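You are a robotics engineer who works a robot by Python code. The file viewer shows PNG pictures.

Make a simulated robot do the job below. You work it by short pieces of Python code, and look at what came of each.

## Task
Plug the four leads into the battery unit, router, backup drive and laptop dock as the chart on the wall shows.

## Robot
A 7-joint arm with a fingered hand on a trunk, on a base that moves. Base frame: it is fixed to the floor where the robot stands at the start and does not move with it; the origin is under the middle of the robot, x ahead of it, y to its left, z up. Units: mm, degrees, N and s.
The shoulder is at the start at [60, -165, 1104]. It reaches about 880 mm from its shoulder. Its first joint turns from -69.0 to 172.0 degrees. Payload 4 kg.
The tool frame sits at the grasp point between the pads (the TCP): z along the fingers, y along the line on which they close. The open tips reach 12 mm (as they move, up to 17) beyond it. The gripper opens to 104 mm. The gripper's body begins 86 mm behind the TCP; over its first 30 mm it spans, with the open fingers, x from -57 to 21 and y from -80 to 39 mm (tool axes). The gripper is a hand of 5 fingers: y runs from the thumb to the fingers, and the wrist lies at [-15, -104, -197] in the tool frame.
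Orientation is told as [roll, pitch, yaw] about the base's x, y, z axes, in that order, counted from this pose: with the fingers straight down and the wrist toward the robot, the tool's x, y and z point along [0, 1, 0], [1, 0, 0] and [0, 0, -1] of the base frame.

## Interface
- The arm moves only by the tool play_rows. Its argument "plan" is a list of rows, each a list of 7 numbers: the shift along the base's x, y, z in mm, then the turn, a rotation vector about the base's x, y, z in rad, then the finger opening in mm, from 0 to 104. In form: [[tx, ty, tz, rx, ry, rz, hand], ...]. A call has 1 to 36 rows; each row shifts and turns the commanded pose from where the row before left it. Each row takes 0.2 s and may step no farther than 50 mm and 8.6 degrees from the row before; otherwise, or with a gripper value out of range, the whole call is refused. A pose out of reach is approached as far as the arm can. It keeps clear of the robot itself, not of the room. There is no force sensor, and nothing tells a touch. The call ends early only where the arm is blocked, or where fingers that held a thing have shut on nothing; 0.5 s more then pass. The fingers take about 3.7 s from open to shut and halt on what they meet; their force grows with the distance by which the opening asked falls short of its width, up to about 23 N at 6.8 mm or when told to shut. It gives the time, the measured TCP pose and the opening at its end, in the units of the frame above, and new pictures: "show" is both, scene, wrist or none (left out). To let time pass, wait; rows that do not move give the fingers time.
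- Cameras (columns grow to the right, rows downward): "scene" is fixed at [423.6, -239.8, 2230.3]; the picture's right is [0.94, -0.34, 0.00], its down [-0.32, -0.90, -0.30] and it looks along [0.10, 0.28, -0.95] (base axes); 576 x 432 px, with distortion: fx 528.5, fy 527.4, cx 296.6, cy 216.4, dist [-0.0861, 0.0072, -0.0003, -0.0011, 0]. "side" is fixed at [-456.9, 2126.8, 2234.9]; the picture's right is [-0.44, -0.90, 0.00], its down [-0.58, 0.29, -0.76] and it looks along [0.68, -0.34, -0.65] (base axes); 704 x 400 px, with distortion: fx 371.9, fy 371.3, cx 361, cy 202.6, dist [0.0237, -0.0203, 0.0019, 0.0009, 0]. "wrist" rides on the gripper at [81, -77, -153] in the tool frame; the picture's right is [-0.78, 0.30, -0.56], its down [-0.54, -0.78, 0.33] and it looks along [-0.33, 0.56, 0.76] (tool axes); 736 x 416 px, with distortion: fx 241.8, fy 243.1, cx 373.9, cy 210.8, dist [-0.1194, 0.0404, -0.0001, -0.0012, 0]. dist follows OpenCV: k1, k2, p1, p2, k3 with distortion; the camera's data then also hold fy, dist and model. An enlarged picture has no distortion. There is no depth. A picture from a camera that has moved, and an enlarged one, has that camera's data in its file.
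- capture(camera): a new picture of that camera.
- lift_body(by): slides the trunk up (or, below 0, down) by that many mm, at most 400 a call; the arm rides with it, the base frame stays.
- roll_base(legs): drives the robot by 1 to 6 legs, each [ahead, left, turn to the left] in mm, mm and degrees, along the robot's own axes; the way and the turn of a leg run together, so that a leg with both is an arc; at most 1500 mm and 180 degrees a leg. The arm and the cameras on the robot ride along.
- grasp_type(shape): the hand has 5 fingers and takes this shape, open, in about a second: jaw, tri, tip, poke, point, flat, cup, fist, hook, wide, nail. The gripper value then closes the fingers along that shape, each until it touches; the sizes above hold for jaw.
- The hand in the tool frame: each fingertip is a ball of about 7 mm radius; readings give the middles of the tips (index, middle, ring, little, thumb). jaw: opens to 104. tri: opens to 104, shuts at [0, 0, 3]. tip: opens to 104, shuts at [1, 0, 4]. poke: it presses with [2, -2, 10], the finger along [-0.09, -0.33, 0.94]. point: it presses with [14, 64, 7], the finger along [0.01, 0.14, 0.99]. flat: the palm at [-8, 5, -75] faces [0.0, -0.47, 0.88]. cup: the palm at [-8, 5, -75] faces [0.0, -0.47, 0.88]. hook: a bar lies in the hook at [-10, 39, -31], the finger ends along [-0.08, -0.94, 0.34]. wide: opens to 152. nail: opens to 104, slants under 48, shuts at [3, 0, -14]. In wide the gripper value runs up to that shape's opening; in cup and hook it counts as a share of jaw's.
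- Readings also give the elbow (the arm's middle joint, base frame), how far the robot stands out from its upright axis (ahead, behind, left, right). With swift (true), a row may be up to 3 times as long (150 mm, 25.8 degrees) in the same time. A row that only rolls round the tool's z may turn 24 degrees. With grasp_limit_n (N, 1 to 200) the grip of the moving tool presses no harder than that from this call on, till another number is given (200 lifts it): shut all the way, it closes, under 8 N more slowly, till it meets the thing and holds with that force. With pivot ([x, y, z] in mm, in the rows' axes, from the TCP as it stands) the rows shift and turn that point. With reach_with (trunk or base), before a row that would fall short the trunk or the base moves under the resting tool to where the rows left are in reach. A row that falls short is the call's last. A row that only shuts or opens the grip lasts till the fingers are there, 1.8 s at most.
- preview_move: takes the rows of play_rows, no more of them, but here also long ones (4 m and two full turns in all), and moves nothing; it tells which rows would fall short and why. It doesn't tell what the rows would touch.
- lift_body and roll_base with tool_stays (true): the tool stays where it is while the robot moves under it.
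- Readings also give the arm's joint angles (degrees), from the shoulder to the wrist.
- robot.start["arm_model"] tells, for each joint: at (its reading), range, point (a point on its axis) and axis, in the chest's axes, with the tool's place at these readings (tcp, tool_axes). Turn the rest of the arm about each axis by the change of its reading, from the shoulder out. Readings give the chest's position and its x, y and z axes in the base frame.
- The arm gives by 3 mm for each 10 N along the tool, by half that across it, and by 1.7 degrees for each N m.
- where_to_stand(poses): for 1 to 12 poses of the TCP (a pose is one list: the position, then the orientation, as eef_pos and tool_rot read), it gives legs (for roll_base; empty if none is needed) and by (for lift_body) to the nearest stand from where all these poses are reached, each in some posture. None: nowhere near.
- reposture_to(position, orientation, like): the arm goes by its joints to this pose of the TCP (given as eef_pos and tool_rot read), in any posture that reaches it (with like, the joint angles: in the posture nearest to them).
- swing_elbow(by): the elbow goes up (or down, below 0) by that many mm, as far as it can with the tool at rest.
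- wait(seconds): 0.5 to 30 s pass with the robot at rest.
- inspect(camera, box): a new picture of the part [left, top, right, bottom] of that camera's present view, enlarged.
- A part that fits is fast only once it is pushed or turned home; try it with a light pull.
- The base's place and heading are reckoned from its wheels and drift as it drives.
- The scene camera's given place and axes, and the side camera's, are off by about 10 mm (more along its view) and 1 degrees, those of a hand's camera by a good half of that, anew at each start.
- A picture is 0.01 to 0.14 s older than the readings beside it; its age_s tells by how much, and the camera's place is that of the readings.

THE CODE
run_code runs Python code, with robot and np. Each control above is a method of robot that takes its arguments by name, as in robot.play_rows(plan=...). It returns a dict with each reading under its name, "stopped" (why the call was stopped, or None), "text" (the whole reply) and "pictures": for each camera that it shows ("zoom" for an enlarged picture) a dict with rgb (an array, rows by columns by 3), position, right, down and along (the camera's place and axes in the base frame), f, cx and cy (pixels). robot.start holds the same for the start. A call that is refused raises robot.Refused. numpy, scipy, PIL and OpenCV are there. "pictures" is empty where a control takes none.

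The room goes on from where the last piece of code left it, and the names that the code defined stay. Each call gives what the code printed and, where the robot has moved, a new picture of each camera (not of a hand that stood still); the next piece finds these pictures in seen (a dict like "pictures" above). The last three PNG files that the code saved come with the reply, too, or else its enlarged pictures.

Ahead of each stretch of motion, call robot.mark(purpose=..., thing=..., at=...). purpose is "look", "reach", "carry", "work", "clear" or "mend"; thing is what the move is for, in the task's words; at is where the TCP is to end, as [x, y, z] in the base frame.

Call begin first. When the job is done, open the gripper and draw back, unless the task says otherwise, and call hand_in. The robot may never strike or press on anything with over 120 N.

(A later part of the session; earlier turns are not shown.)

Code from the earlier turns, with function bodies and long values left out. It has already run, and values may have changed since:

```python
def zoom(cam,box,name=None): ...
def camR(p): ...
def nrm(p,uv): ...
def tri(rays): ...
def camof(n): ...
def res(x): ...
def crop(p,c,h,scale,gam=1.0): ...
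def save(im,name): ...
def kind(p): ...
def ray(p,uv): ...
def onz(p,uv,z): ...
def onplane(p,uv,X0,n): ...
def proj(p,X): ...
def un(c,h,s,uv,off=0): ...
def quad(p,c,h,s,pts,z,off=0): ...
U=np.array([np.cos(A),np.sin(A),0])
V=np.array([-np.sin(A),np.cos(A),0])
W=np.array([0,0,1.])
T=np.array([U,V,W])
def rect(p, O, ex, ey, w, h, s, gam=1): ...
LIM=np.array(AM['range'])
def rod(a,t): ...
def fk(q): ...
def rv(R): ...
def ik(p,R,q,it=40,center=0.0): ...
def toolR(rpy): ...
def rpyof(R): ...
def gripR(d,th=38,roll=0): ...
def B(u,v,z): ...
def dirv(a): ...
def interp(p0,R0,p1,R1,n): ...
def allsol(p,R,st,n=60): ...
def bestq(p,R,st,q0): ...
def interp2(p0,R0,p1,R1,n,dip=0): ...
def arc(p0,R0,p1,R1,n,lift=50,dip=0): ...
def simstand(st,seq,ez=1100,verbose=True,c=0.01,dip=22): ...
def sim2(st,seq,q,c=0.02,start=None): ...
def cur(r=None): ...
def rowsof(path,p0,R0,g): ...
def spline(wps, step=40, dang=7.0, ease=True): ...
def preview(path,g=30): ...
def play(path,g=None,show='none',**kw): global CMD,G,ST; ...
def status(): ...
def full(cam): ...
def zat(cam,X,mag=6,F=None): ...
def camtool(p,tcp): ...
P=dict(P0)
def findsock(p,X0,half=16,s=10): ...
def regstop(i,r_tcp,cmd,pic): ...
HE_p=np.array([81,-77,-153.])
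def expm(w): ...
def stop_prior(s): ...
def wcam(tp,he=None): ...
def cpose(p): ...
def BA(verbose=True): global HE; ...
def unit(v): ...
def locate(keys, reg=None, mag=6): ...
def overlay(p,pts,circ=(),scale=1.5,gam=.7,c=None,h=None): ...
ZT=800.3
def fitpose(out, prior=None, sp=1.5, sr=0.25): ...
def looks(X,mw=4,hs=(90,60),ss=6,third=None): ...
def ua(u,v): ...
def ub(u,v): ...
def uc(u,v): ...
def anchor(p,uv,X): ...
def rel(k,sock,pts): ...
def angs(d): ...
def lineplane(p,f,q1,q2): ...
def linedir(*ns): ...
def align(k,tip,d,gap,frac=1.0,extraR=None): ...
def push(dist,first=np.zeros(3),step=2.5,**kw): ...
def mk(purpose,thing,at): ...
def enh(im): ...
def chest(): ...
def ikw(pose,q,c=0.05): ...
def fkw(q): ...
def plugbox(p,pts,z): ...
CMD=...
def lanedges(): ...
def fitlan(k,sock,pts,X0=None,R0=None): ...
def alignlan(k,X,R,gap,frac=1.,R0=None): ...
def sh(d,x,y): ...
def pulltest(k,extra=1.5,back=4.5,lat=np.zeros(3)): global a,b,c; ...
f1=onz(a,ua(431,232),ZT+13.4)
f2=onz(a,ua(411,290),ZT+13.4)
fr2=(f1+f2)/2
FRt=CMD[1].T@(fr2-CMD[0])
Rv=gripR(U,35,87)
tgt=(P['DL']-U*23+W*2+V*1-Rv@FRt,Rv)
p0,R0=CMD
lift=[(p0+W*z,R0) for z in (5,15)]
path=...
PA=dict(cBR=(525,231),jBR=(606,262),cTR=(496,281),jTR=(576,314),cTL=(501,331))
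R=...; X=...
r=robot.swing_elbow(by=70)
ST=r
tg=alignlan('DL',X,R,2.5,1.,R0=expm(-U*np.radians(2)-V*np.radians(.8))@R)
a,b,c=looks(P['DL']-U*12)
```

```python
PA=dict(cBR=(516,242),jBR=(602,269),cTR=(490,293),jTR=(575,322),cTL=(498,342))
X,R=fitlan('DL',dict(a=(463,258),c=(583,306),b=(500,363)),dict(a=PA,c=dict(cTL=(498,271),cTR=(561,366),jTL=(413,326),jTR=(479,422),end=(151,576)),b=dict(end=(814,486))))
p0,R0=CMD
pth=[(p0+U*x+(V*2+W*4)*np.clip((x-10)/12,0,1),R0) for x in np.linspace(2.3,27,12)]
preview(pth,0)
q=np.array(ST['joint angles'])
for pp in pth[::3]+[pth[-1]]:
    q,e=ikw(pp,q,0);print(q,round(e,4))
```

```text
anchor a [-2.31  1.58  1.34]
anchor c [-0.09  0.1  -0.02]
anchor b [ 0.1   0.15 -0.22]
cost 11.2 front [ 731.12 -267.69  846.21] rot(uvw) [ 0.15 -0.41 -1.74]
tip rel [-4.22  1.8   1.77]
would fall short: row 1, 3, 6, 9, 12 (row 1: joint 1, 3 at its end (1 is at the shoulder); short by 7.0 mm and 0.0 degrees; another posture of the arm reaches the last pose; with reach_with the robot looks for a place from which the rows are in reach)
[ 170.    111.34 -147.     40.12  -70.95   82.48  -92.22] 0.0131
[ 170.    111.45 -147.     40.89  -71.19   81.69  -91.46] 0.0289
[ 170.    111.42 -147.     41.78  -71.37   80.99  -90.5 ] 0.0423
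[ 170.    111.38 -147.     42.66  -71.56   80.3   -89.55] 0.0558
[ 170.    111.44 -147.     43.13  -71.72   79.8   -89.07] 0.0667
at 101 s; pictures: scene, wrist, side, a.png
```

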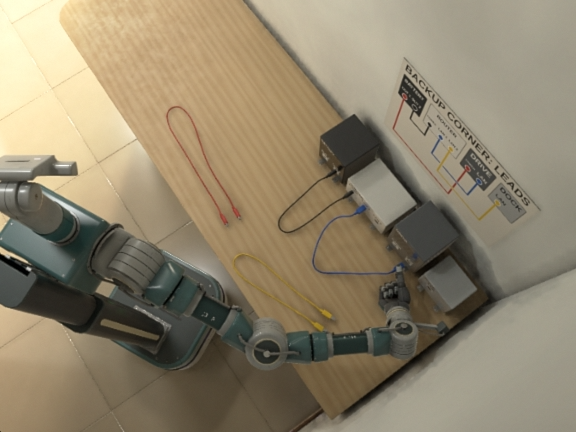

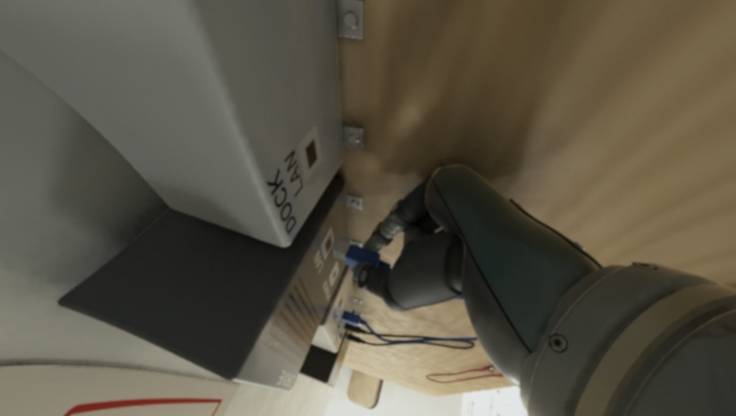

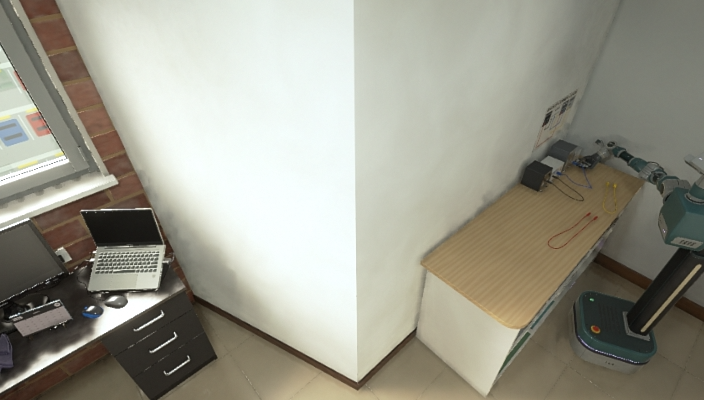

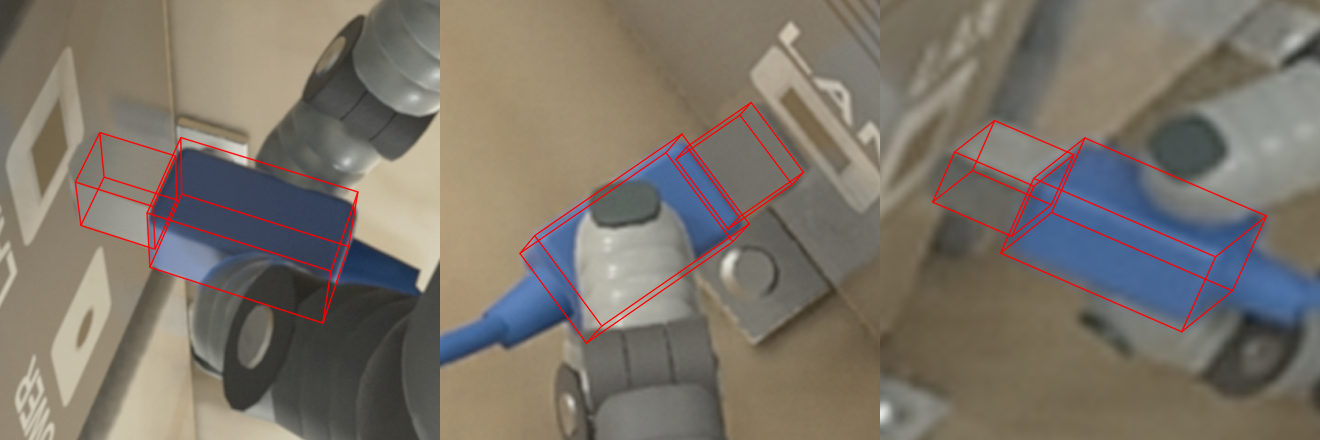

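```python
qn=np.array(ST['joint angles']);pn,Rn,_=fkw(qn)
def selfmotion(pose,C,Rc,q,sgn=-1,n=60):
    global LIM
    L=LIM.copy();LIM=L*1.0;LIM[0]=[-200,260];LIM[2]=[-260,260]
    try:
        pl,Rl=Rc.T@(pose[0]-C),Rc.T@pose[1];p,R,_,_=fk(q)
        for pp,RR in interp(p,R,pl,Rl,10): q,e,ps=ik(pp,RR,q,30)
        out=[];prev=None
        for i in range(n):
            pc,Rc_,ps,as_=fk(q);J=np.vstack([np.cross(as_,pc-ps).T/300,as_.T]);nv=np.linalg.svd(J)[2][-1]
            nv=nv*(np.sign(nv[0])*sgn if prev is None else np.sign(nv@prev));prev=nv
            out.append(np.r_[q,(Rc@ps[3]+C)[2]]);q,e,_=ik(pl,Rl,q+nv*3,20)
    finally: LIM=L
    return np.array(out)
C,Rc=chest()
print(selfmotion((pn,Rn),C,Rc,qn)[::5].round())
for dz in (-80,-40,0,40,80,120):
    for du in (0,-20,-40,-60):
        o=selfmotion((pn+U*du,Rn),C+W*dz,Rc,qn);print(dz,du,o[0,:4].round(),'minJ3',o[:,2].min().round(1))
qb,e=ikw((pn,Rn),[90,92,-130,38,-10,72,-108],0);print(qb)
for s in np.linspace(0,1,7):
    p,R,ps=fkw(qn+(qb-qn)*s);print(round(s,2),(T@(p-pn)).round(),'cam',(T@(p+R@HE_p)).round())
```

```text
[[ 168.  111. -146.   40.  -70.   83.  -92.  989.]
 [ 162.  108. -151.   40.  -59.   79.  -94. 1007.]
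 [ 155.  104. -156.   40.  -47.   76.  -97. 1026.]
 [ 148.  101. -160.   40.  -36.   73. -100. 1044.]
 [ 141.   97. -163.   40.  -24.   71. -104. 1062.]
 [ 131.   94. -162.   40.  -14.   70. -107. 1076.]
 [ 120.   92. -156.   40.   -8.   70. -109. 1083.]
 [ 108.   92. -147.   40.   -6.   69. -110. 1087.]
 [  97.   91. -137.   40.   -4.   69. -111. 1088.]
 [  86.   91. -127.   40.   -3.   69. -111. 1090.]
 [  75.   91. -116.   40.   -3.   69. -111. 1090.]
 [  64.   91. -106.   41.   -2.   69. -111. 1091.]]
-80 0 [ 158.  107. -132.   48.] minJ3 -131.5
-80 -20 [ 152.  111. -123.   53.] minJ3 -122.8
-80 -40 [ 147.  114. -117.   59.] minJ3 -116.7
-80 -60 [ 144.  118. -112.   63.] minJ3 -112.1
-40 0 [ 162.  109. -138.   45.] minJ3 -140.7
-40 -20 [ 154.  113. -129.   51.] minJ3 -129.9
-40 -40 [ 149.  116. -123.   56.] minJ3 -123.1
-40 -60 [ 145.  119. -118.   61.] minJ3 -118.2
0 0 [ 168.  111. -146.   40.] minJ3 -163.4
0 -20 [ 158.  114. -136.   47.] minJ3 -142.2
0 -40 [ 152.  117. -129.   53.] minJ3 -132.8
0 -60 [ 147.  120. -124.   58.] minJ3 -126.8
40 0 [ 176.  113. -153.   34.] minJ3 -273.2
40 -20 [ 164.  115. -143.   42.] minJ3 -242.7
40 -40 [ 156.  118. -136.   48.] minJ3 -149.7
40 -60 [ 151.  121. -130.   53.] minJ3 -139.7
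80 0 [ 188.  115. -162.   22.] minJ3 -267.2
80 -20 [ 173.  117. -151.   34.] minJ3 -269.3
80 -40 [ 163.  119. -143.   41.] minJ3 -256.4
80 -60 [ 156.  122. -137.   47.] minJ3 -170.7
120 0 [ 196.  116. -172.   13.] minJ3 -188.1
120 -20 [ 188.  118. -161.   18.] minJ3 -267.1
120 -40 [ 173.  120. -151.   31.] minJ3 -267.2
120 -60 [ 163.  122. -144.   39.] minJ3 -261.6
[  90.46   91.21 -130.7    40.56   -3.74   69.38 -110.72]
0.0 [0. 0. 0.] cam [ 685. -439.  939.]
0.17 [-14. -18.  10.] cam [ 669. -456.  951.]
0.33 [-20. -27.  22.] cam [ 662. -464.  964.]
0.5 [-19. -28.  30.] cam [ 663. -465.  973.]
0.67 [-14. -22.  30.] cam [ 670. -459.  973.]
0.83 [ -6. -12.  21.] cam [ 678. -450.  963.]
1.0 [-0.  0.  0.] cam [ 685. -439.  939.]
at 101 s; pictures: none, as the robot has not moved
```

```python
o=selfmotion((pn+U*28+W*4,Rn),C-W*90,Rc,qn);print(o[0].round(),o[:,2].min())
mk('mend','blue lead',CMD[0]+W*7-U*4)
play([(CMD[0]+W*7-U*4,CMD[1])],0)
r=robot.lift_body(by=-90,tool_stays=True);ST=r;print(r['stopped']);status()
p0,R0=CMD
pth=[(p0-W*8+U*x+(V*2+W*4)*np.clip((x-14)/12,0,1),R0) for x in np.linspace(4,32,12)]
preview(pth,0)
a,b,c=looks(P['DL']-U*15)
```

```text
[ 176.  102. -153.   38.  -67.   87.  -86.  952.] -154.56287386718367
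t 101.2 uvz [ 708.01 -272.65  852.2 ] err [-1.28  1.08  0.22] rot err [-0.13 -0.03 -0.08] gap 5.6 idx [1.2, 9.8, 3.0] thumb [1.2, -12.7, 2.8]
  q [165.7, 111.0, -143.6, 41.8, -69.7, 83.0, -91.5] elbow [ 313. -235.  994.] chest [3.5, 184.3, 1104.7] [0.9, 188.4, 42.8]
   ["joints allow a turn about the tool's z of: [0.0, -80.0]"]
None
t 103.0 uvz [ 707.9  -274.08  854.4 ] err [-1.39 -0.34  2.42] rot err [-0.13 -0.08  0.02] gap 5.6 idx [1.2, 9.8, 3.0] thumb [1.2, -12.7, 2.8]
  q [158.2, 107.2, -128.3, 48.4, -73.0, 89.0, -81.7] elbow [ 310. -246.  932.] chest [4.1, 185.4, 1014.2] [0.9, 188.4, 42.8]
every row is in reach
at 103 s; pictures: scene, wrist, side, a.png, b.png, c.png
```

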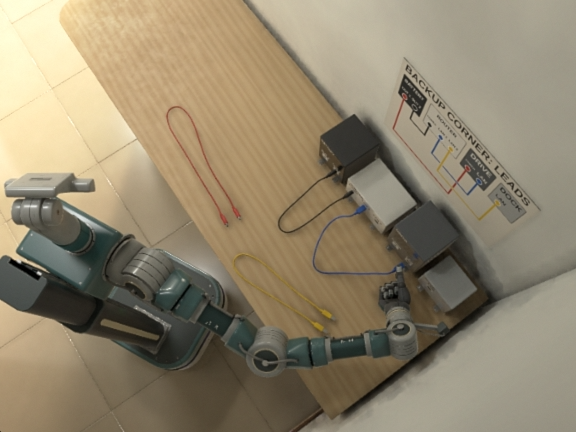

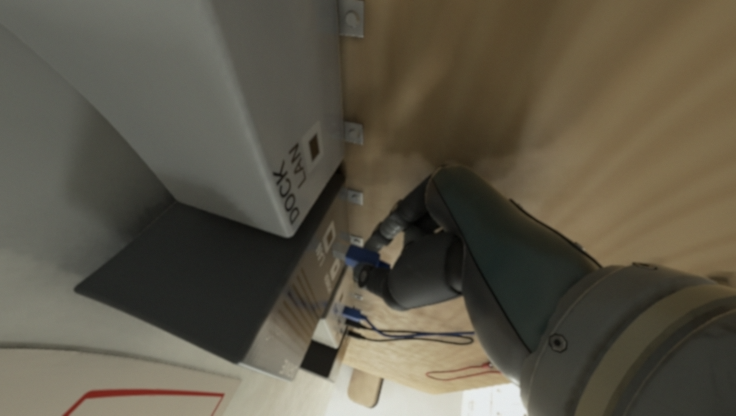

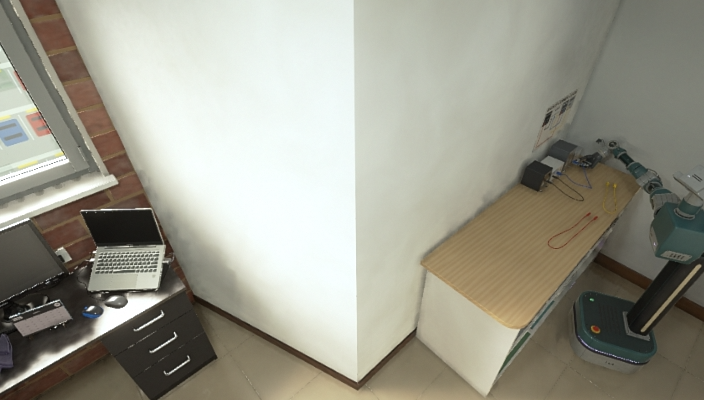

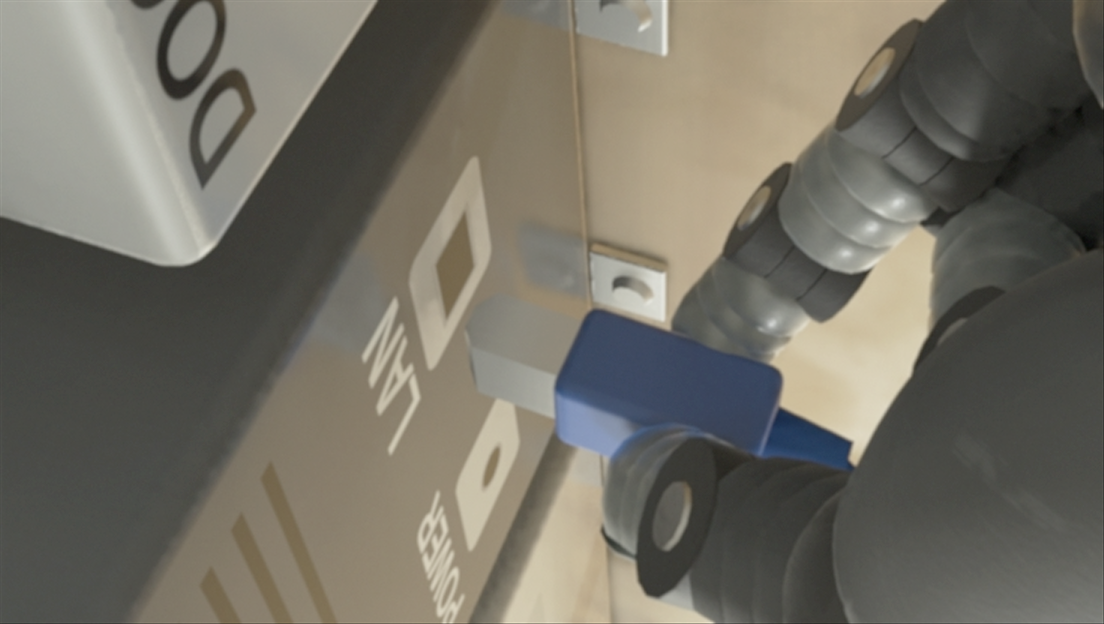

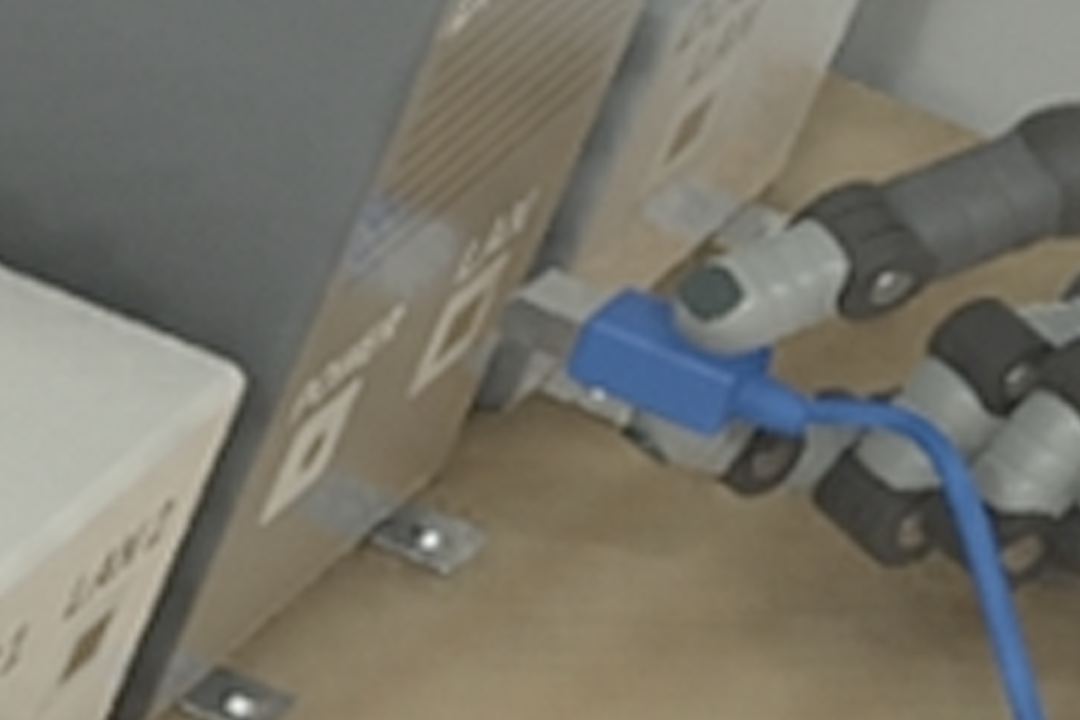

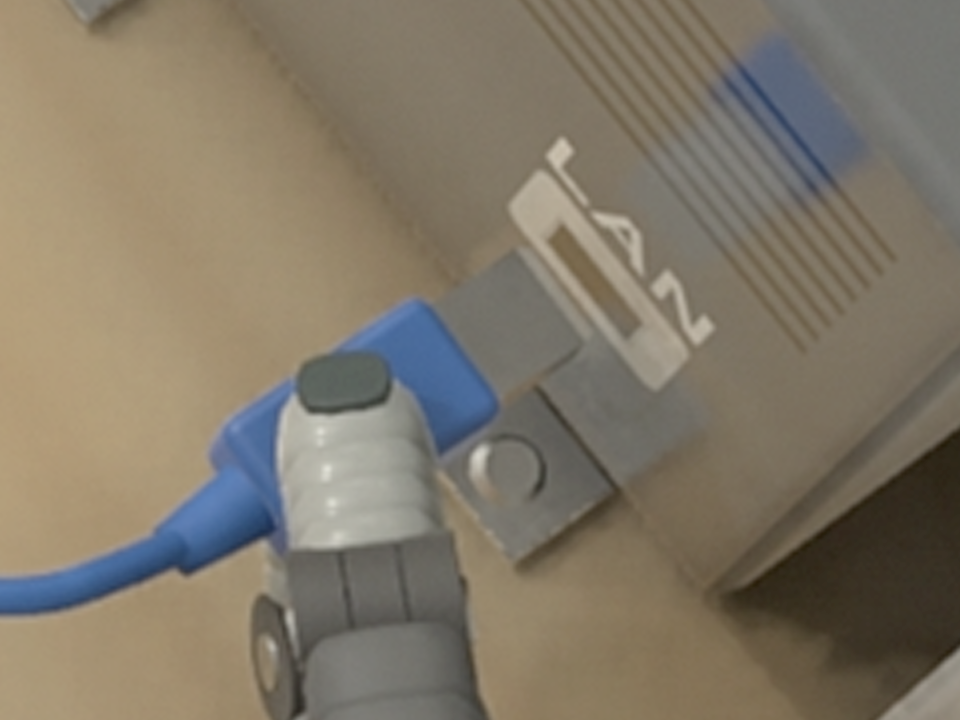

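```python
X,R=fitlan('DL',dict(a=(456,265),c=(595,281),b=(461,324)),dict(a=sh(PA,-17,51),c=sh(dict(cTL=(498,271),cTR=(561,366),jTL=(413,326),jTR=(479,422),end=(151,576)),18,-25),b=dict(end=(806,413))))
qn=np.array(ST['joint angles']);pn,Rn,_=fkw(qn);C,Rc=chest()
o=selfmotion((pn,Rn),C,Rc,qn);print(o[::8].round())
r=robot.swing_elbow(by=70);ST=r;print(r['stopped']);status()
mk('carry','blue lead',CMD[0]+U*4-W*9)
tg=alignlan('DL',X,R,2.5,0);tg=(tg[0]+W*.7,tg[1])
play(interp(*CMD,*tg,2)+[tg],0)
a,b,c=looks(P['DL']-U*12)
```

```text
anchor a [-0.08  0.75  1.24]
anchor c [-0.05  0.09 -0.01]
anchor b [ 0.2   0.08 -0.06]
cost 10.8 front [ 729.33 -268.4   853.13] rot(uvw) [ 0.11 -0.15 -1.71]
tip rel [-6.01  1.1   8.63]
[[ 158.  107. -128.   48.  -73.   89.  -82.  928.]
 [ 140.  104. -125.   48.  -59.   83.  -84.  955.]
 [ 121.  101. -117.   48.  -48.   79.  -87.  979.]
 [ 102.  100. -107.   48.  -39.   76.  -90.  998.]
 [  83.   99.  -95.   48.  -31.   75.  -93. 1014.]
 [  64.   99.  -83.   48.  -23.   73.  -96. 1029.]
 [  45.  100.  -72.   48.  -15.   72.  -99. 1044.]
 [  26.  101.  -62.   48.   -5.   71. -104. 1060.]]
None
t 104.8 uvz [ 707.76 -272.79  851.2 ] err [-1.53  0.95 -0.78] rot err [-0.14 -0.01 -0.08] gap 5.6 idx [1.2, 9.8, 3.0] thumb [1.2, -12.7, 2.8]
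  q [105.5, 100.0, -109.2, 48.5, -40.2, 76.8, -89.9] elbow [ 298. -257.  997.] chest [3.5, 184.9, 1015.3] [0.9, 188.4, 42.8]
t 105.7 uvz [ 712.19 -274.74  844.2 ] err [-0.61  0.1   0.14] rot err [-0.12 -0.11 -0.08] gap 5.7 idx [1.2, 9.8, 3.0] thumb [1.2, -12.7, 2.8]
  q [105.5, 98.7, -112.1, 46.5, -37.4, 76.2, -91.9] elbow [ 303. -258. 1000.] chest [3.6, 184.8, 1015.1] [0.9, 188.4, 42.8]
   ["joints allow a turn about the tool's z of: [20.0, -90.0]"]
at 106 s; pictures: scene, wrist, side, a.png, b.png, c.png
```

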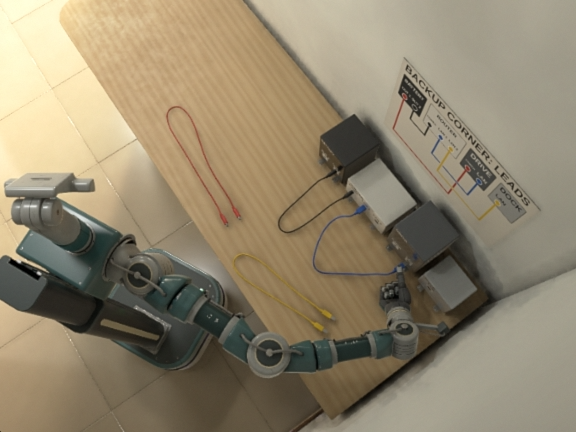

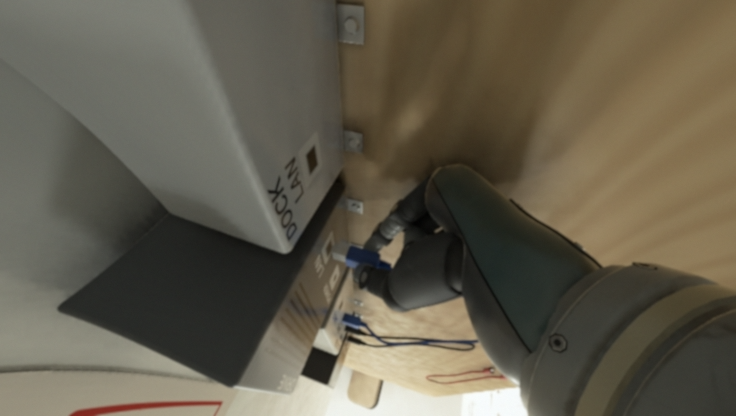

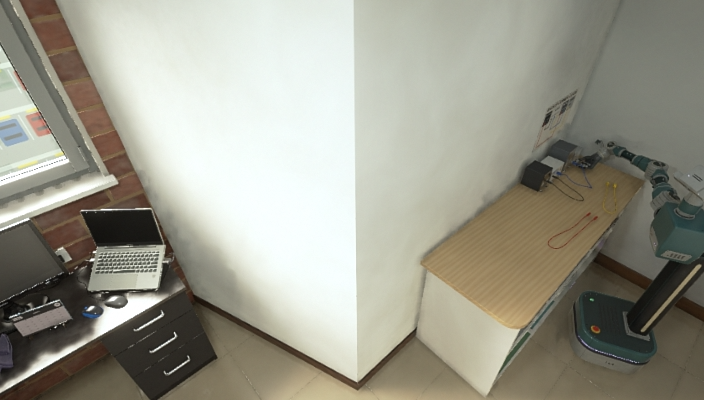

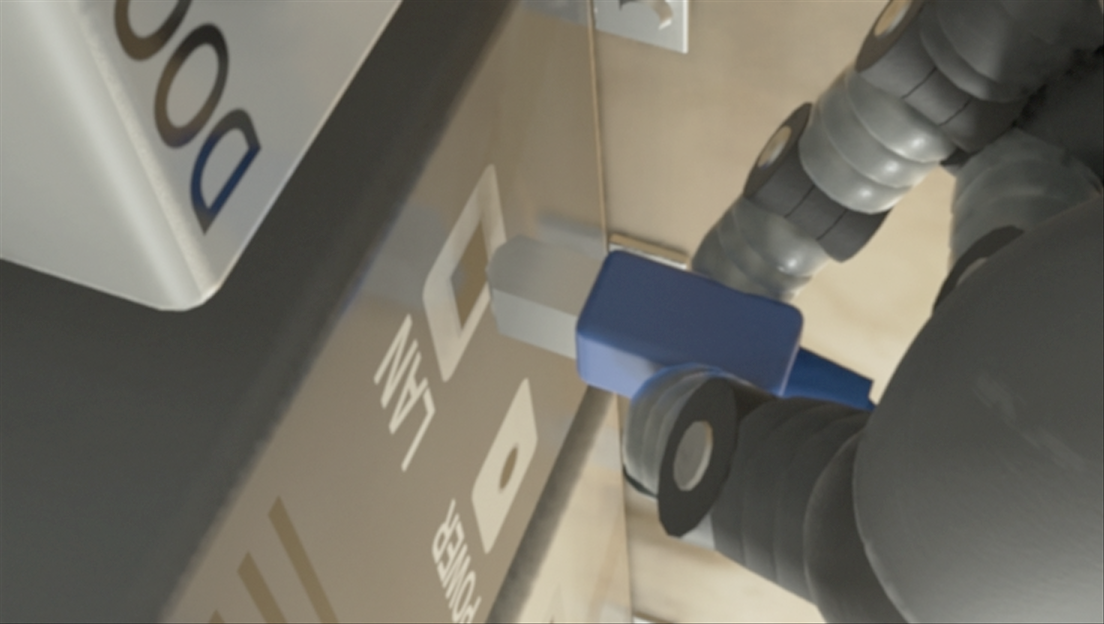

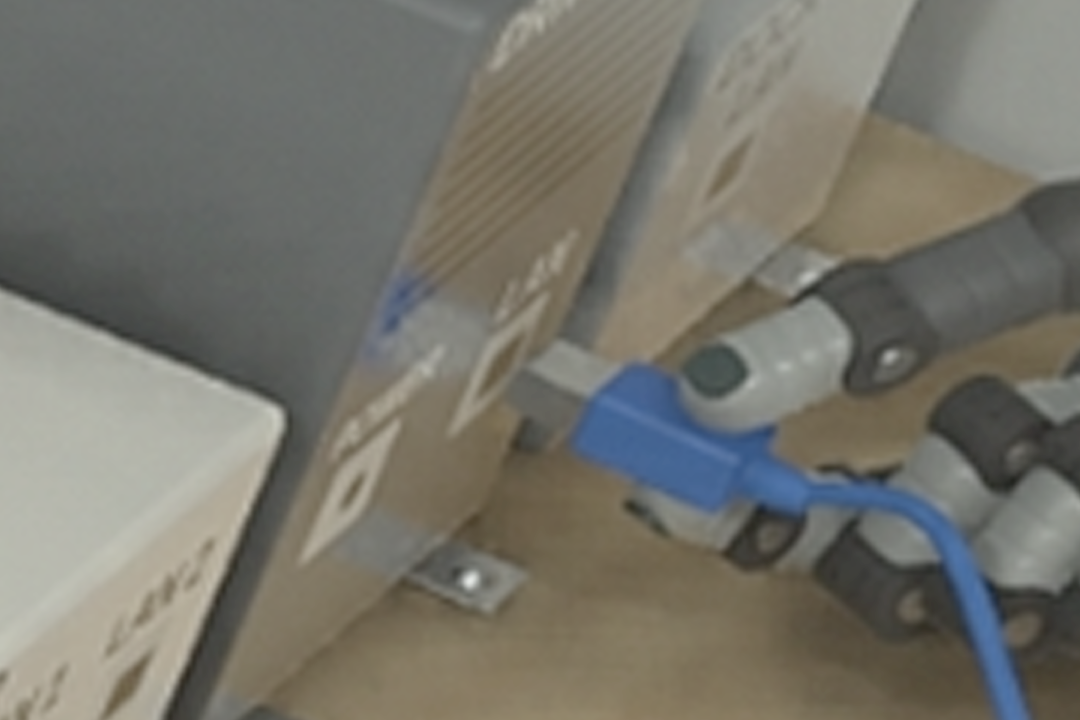

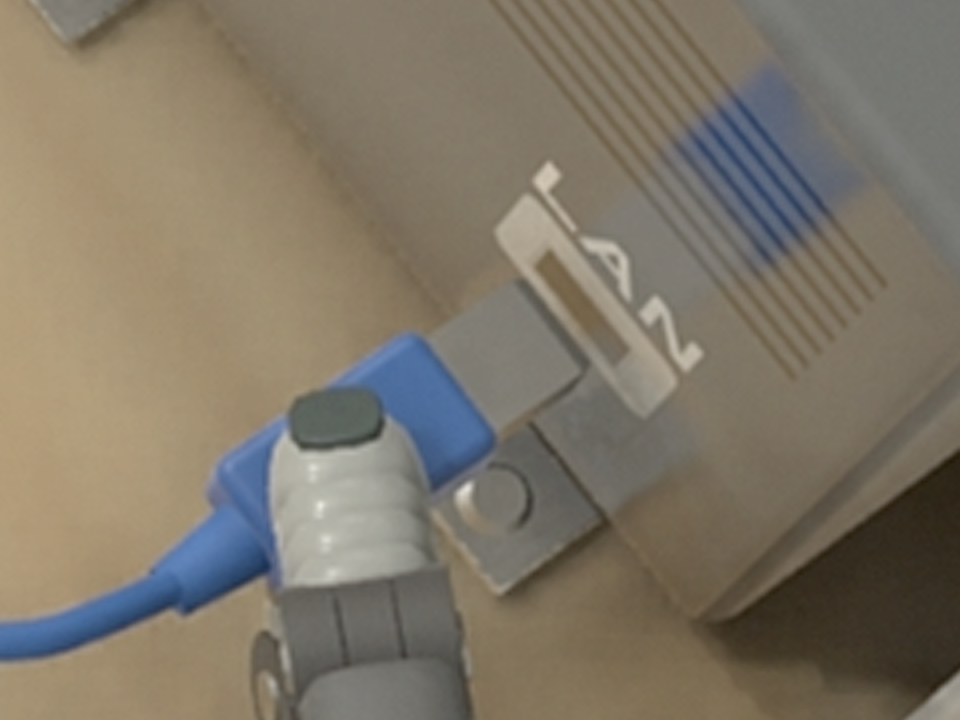

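```python
X,R=fitlan('DL',dict(a=(470,276),c=(583,306),b=(500,363)),dict(a=sh(PA,4,-6.5),c=dict(cTL=(514,280),cTR=(577,374),jTL=(428,335),jTR=(493,432),end=(168,590)),b=dict(end=(807,495))))
def lanpush(k,X,R,total=25,lat=V*2.5+W*5.5,x0=9,x1=22,tol=1.2):
    off=P[k]-(X+R[:,0]*13.4);gap=off@U;off-=U*gap;assert np.linalg.norm(off)<tol
    p0,R0=CMD;dx=gap-2.5
    xs=np.linspace(1,total+dx,12)
    play([(p0+off+U*x+lat*np.clip((x-dx-x0)/(x1-x0),0,1),R0) for x in xs],0)
mk('work','blue lead',CMD[0]+U*25)
lanpush('DL',X,R)
a,b,c=looks(P['DL']-U*15)
```

```text
anchor a [-0.58  0.2  -0.01]
anchor c [-0.09  0.1  -0.02]
anchor b [ 0.1   0.15 -0.22]
cost 9.9 front [ 732.44 -269.21  843.85] rot(uvw) [ 0.39 -0.4  -1.48]
tip rel [-2.9   0.34 -0.6 ]
t 108.6 uvz [ 729.75 -278.13  846.8 ] err [-8.44 -5.46 -3.35] rot err [-0.1   0.6   0.09] gap 7.0 idx [1.4, 11.9, 3.5] thumb [-1.9, -9.4, 2.7]
  q [104.4, 92.4, -116.3, 37.4, -31.5, 78.7, -94.7] elbow [ 337. -249. 1008.] chest [2.6, 185.1, 1014.5] [0.6, 188.3, 42.8]
   ["joints allow a turn about the tool's z of: [10.0, -80.0]"]
at 109 s; pictures: scene, wrist, side, a.png, b.png, c.png
```

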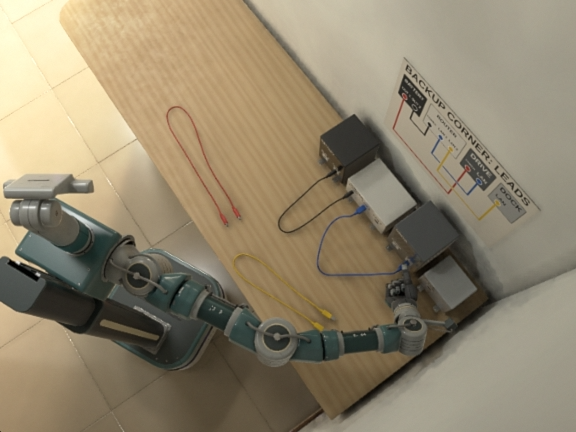

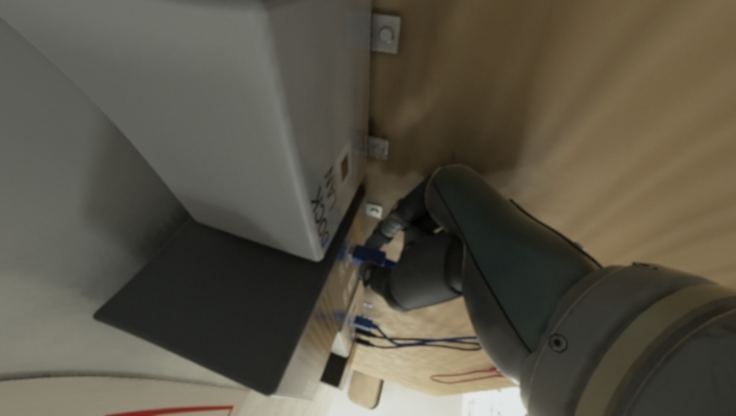

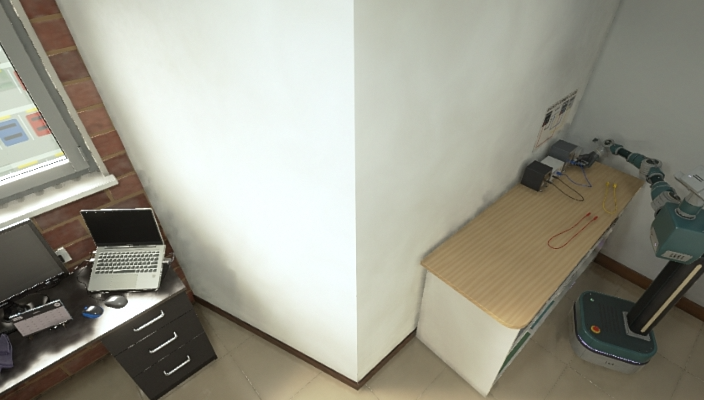

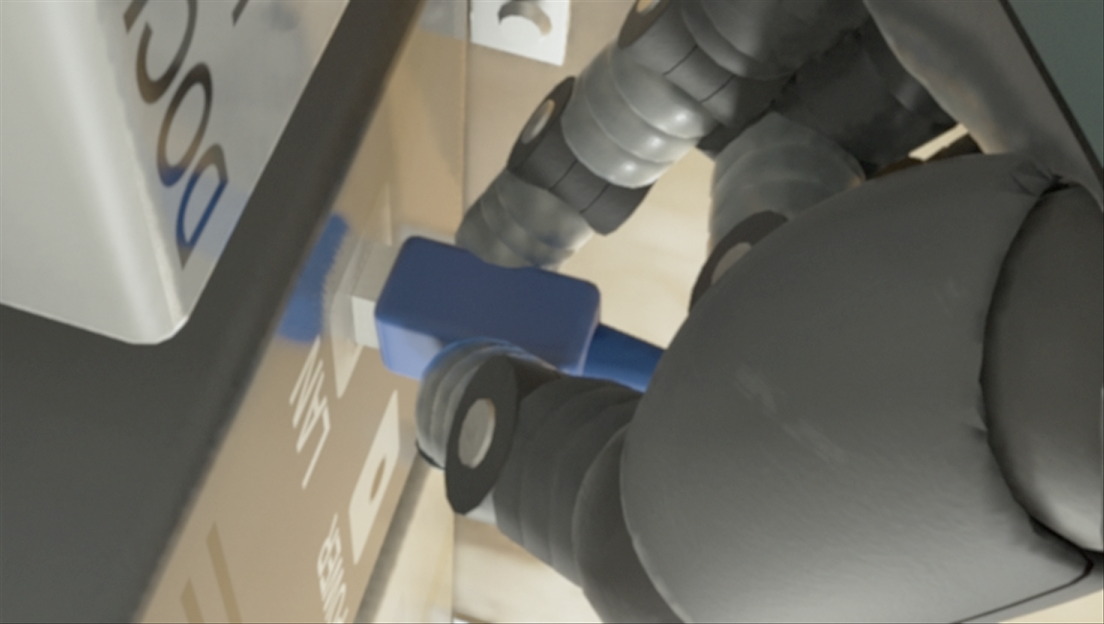

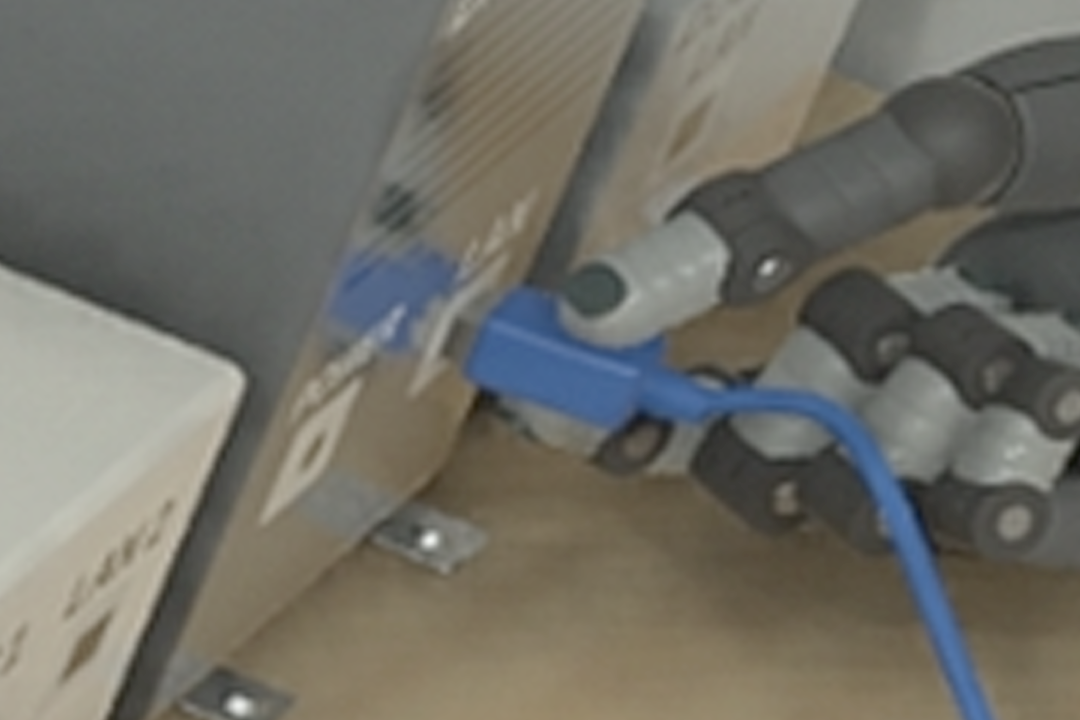

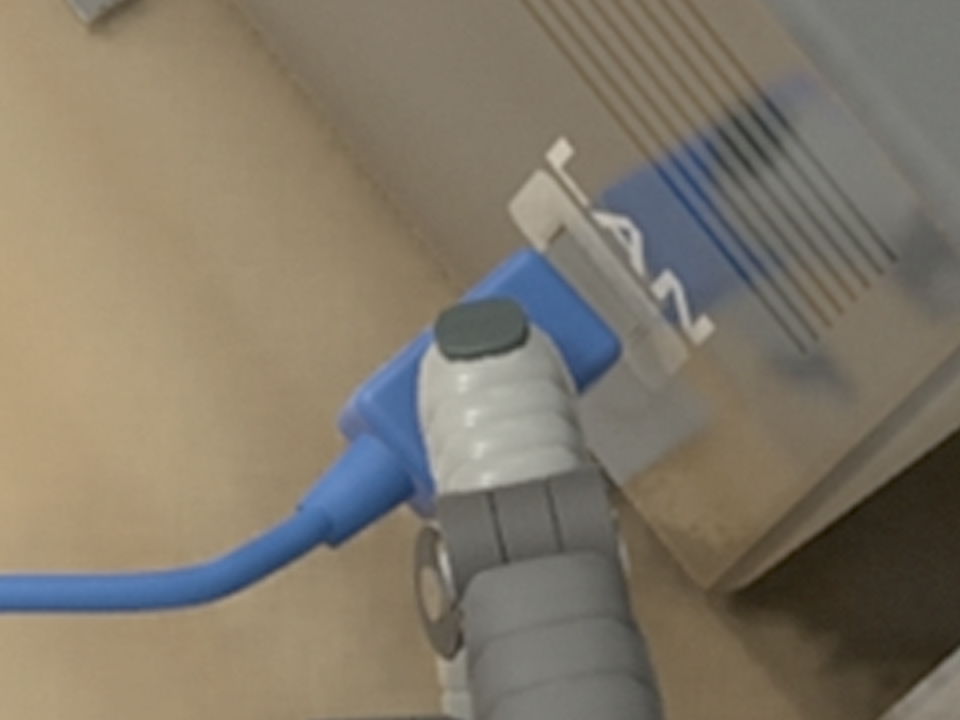

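```python
X,R=fitlan('DL',dict(a=(365,292),c=(595,281),b=(461,324)),dict(a=dict(jBR=(400,249),jTR=(378,302)),c=dict(jTL=(541,252),jTR=(616,340),end=(317,527)),b=dict(end=(705,404))))
```

```text
anchor a [-7.74 -0.83 -5.19]
anchor c [-0.05  0.09 -0.01]
anchor b [ 0.2   0.08 -0.06]
cost 1.0 front [ 744.8 -270.1  845.2] rot(uvw) [ 5.39 -0.76  5.12]
tip rel [9.41 0.98 0.9 ]
at 109 s; pictures: a.png
```

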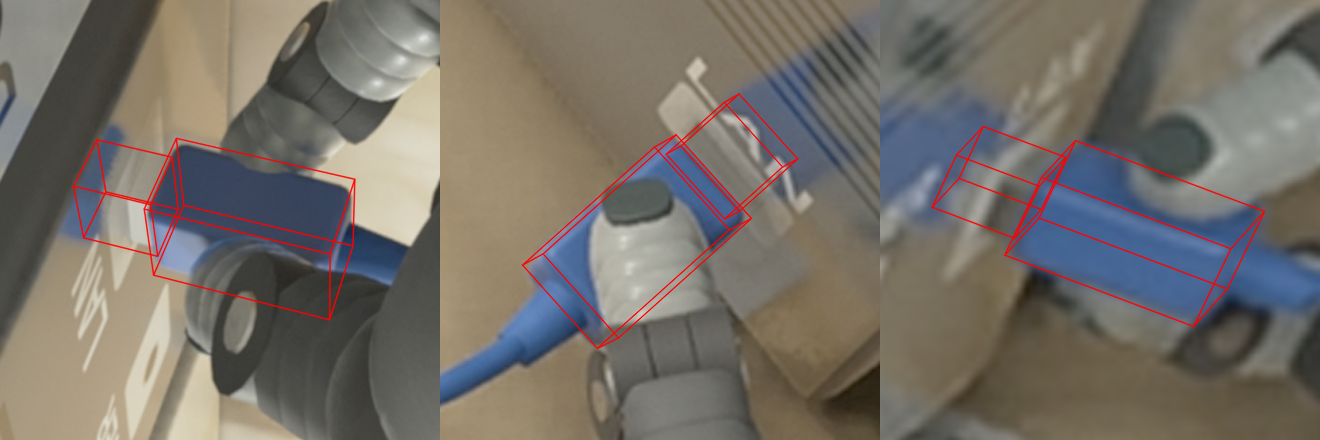

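```python
p0,R0=CMD;o=V*3.5
play([(p0+o/3,R0),(p0+o*2/3,R0),(p0+o,R0),(p0+o+U,R0)],0)
a,b,c=looks(P['DL']-U*15)
```

```text
t 109.7 uvz [ 733.66 -275.55  848.6 ] err [-5.53 -6.37 -1.55] rot err [-0.29  0.57 -0.11] gap 7.0 idx [0.7, 11.4, 5.3] thumb [-3.2, -8.6, 0.5]
  q [104.5, 92.5, -115.7, 38.1, -32.4, 78.0, -94.0] elbow [ 337. -249. 1008.] chest [2.2, 183.3, 1013.9] [0.9, 188.4, 42.8]
   ["joints allow a turn about the tool's z of: [10.0, -80.0]"]
at 110 s; pictures: scene, wrist, side, a.png, b.png, c.png
```

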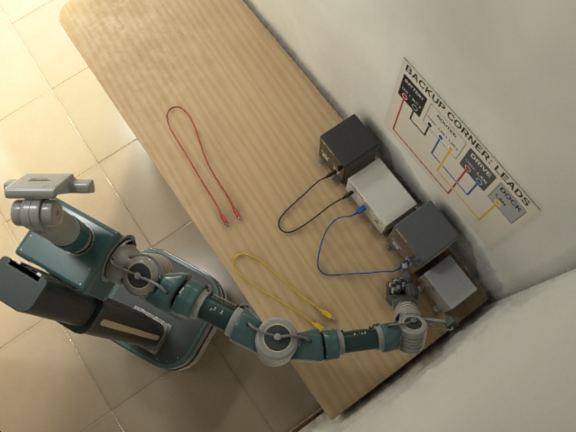

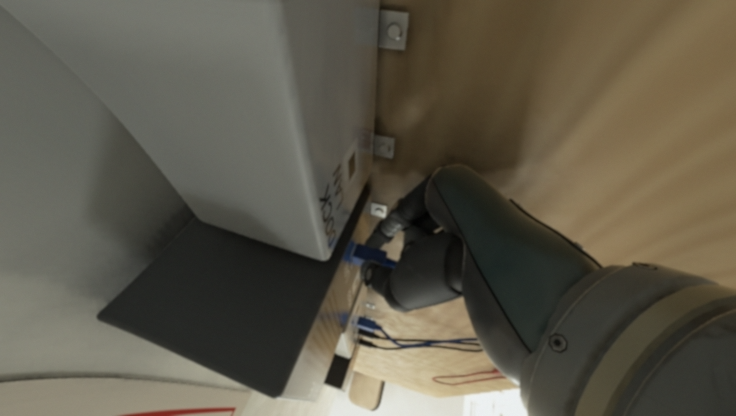

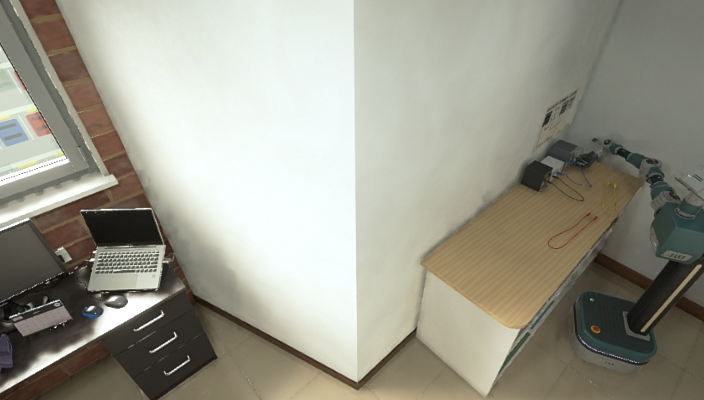

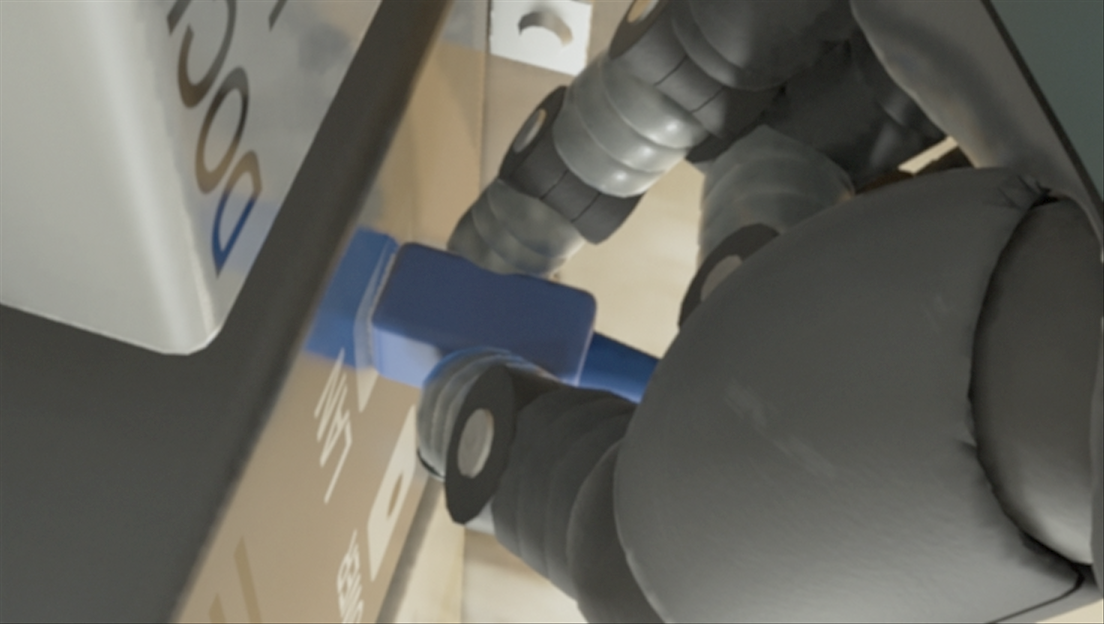

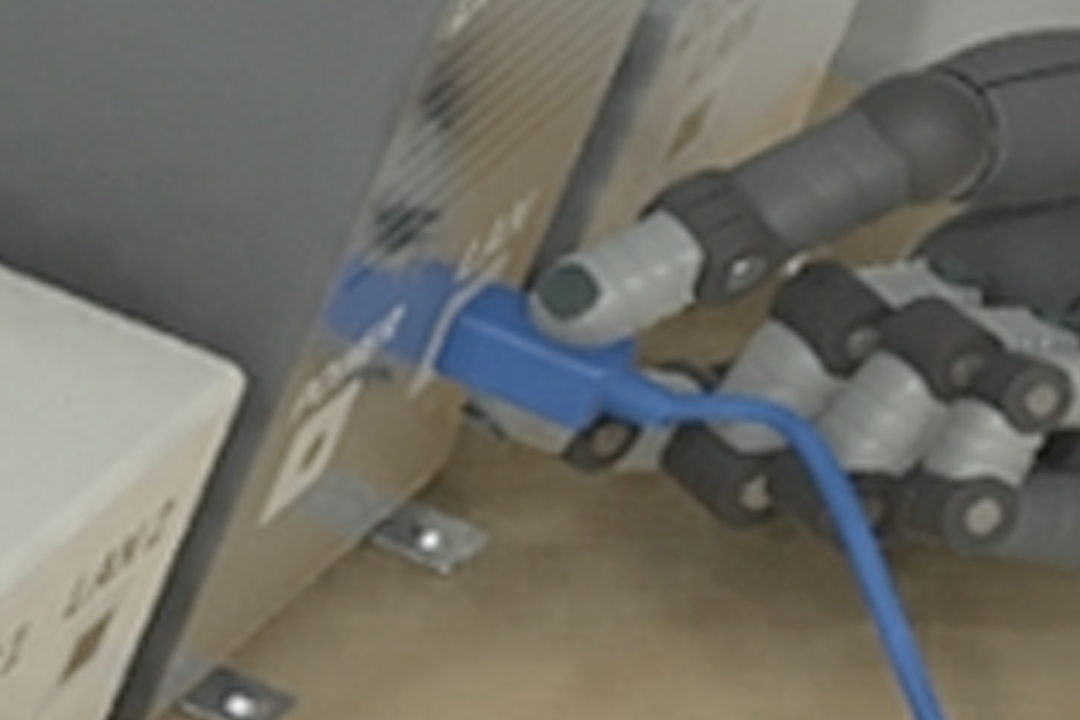

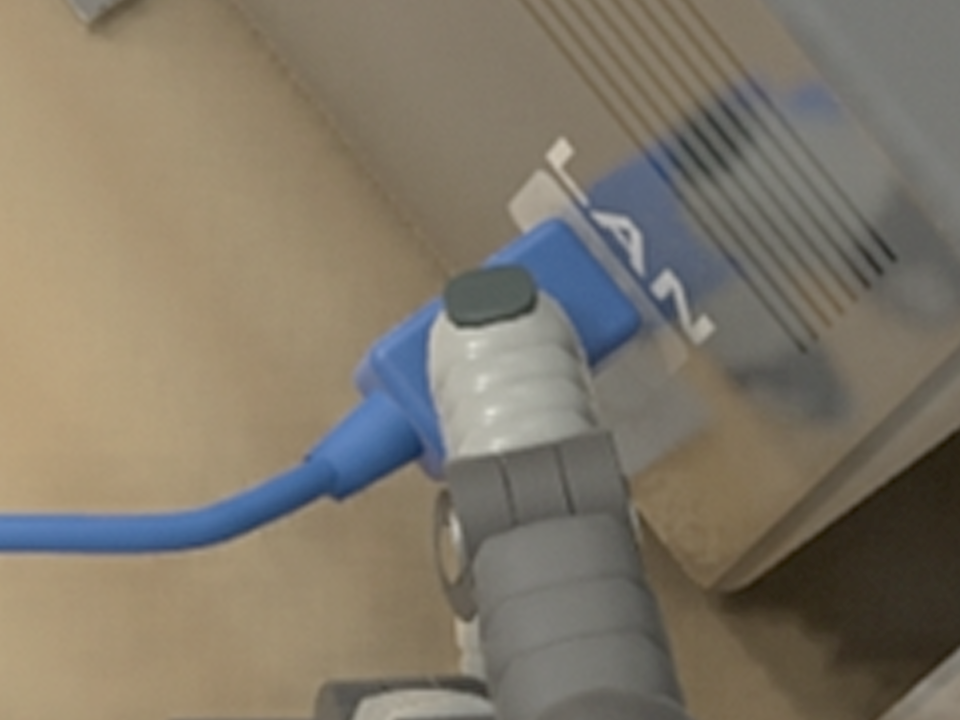

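```python
pulltest('DL',2.0,5,-V*5-W*3)
```

```text
t 110.8 uvz [ 731.41 -276.44  846.8 ] err [-2.78 -2.26 -0.35] rot err [-0.17  0.23  0.01] gap 7.0 idx [1.4, 11.8, 3.8] thumb [-2.0, -9.9, 2.0]
  q [104.0, 92.7, -115.7, 37.9, -31.4, 78.2, -94.8] elbow [ 334. -243. 1008.] chest [4.0, 185.3, 1014.3] [0.9, 188.5, 42.9]
   ["joints allow a turn about the tool's z of: [10.0, -80.0]"]
t 112.1 uvz [ 729.97 -276.01  847.6 ] err [-0.22 -1.83  0.45] rot err [-0.13 -0.03 -0.08] gap 8.3 idx [1.2, 11.6, 5.0] thumb [-1.0, -10.7, 2.1]
  q [104.3, 94.1, -114.3, 40.1, -33.2, 77.4, -93.9] elbow [ 333. -249. 1004.] chest [4.8, 185.6, 1015.3] [1.0, 188.4, 42.8]
   ["joints allow a turn about the tool's z of: [10.0, -80.0]"]
at 112 s; pictures: scene, wrist, side, a.png, b.png, c.png
```

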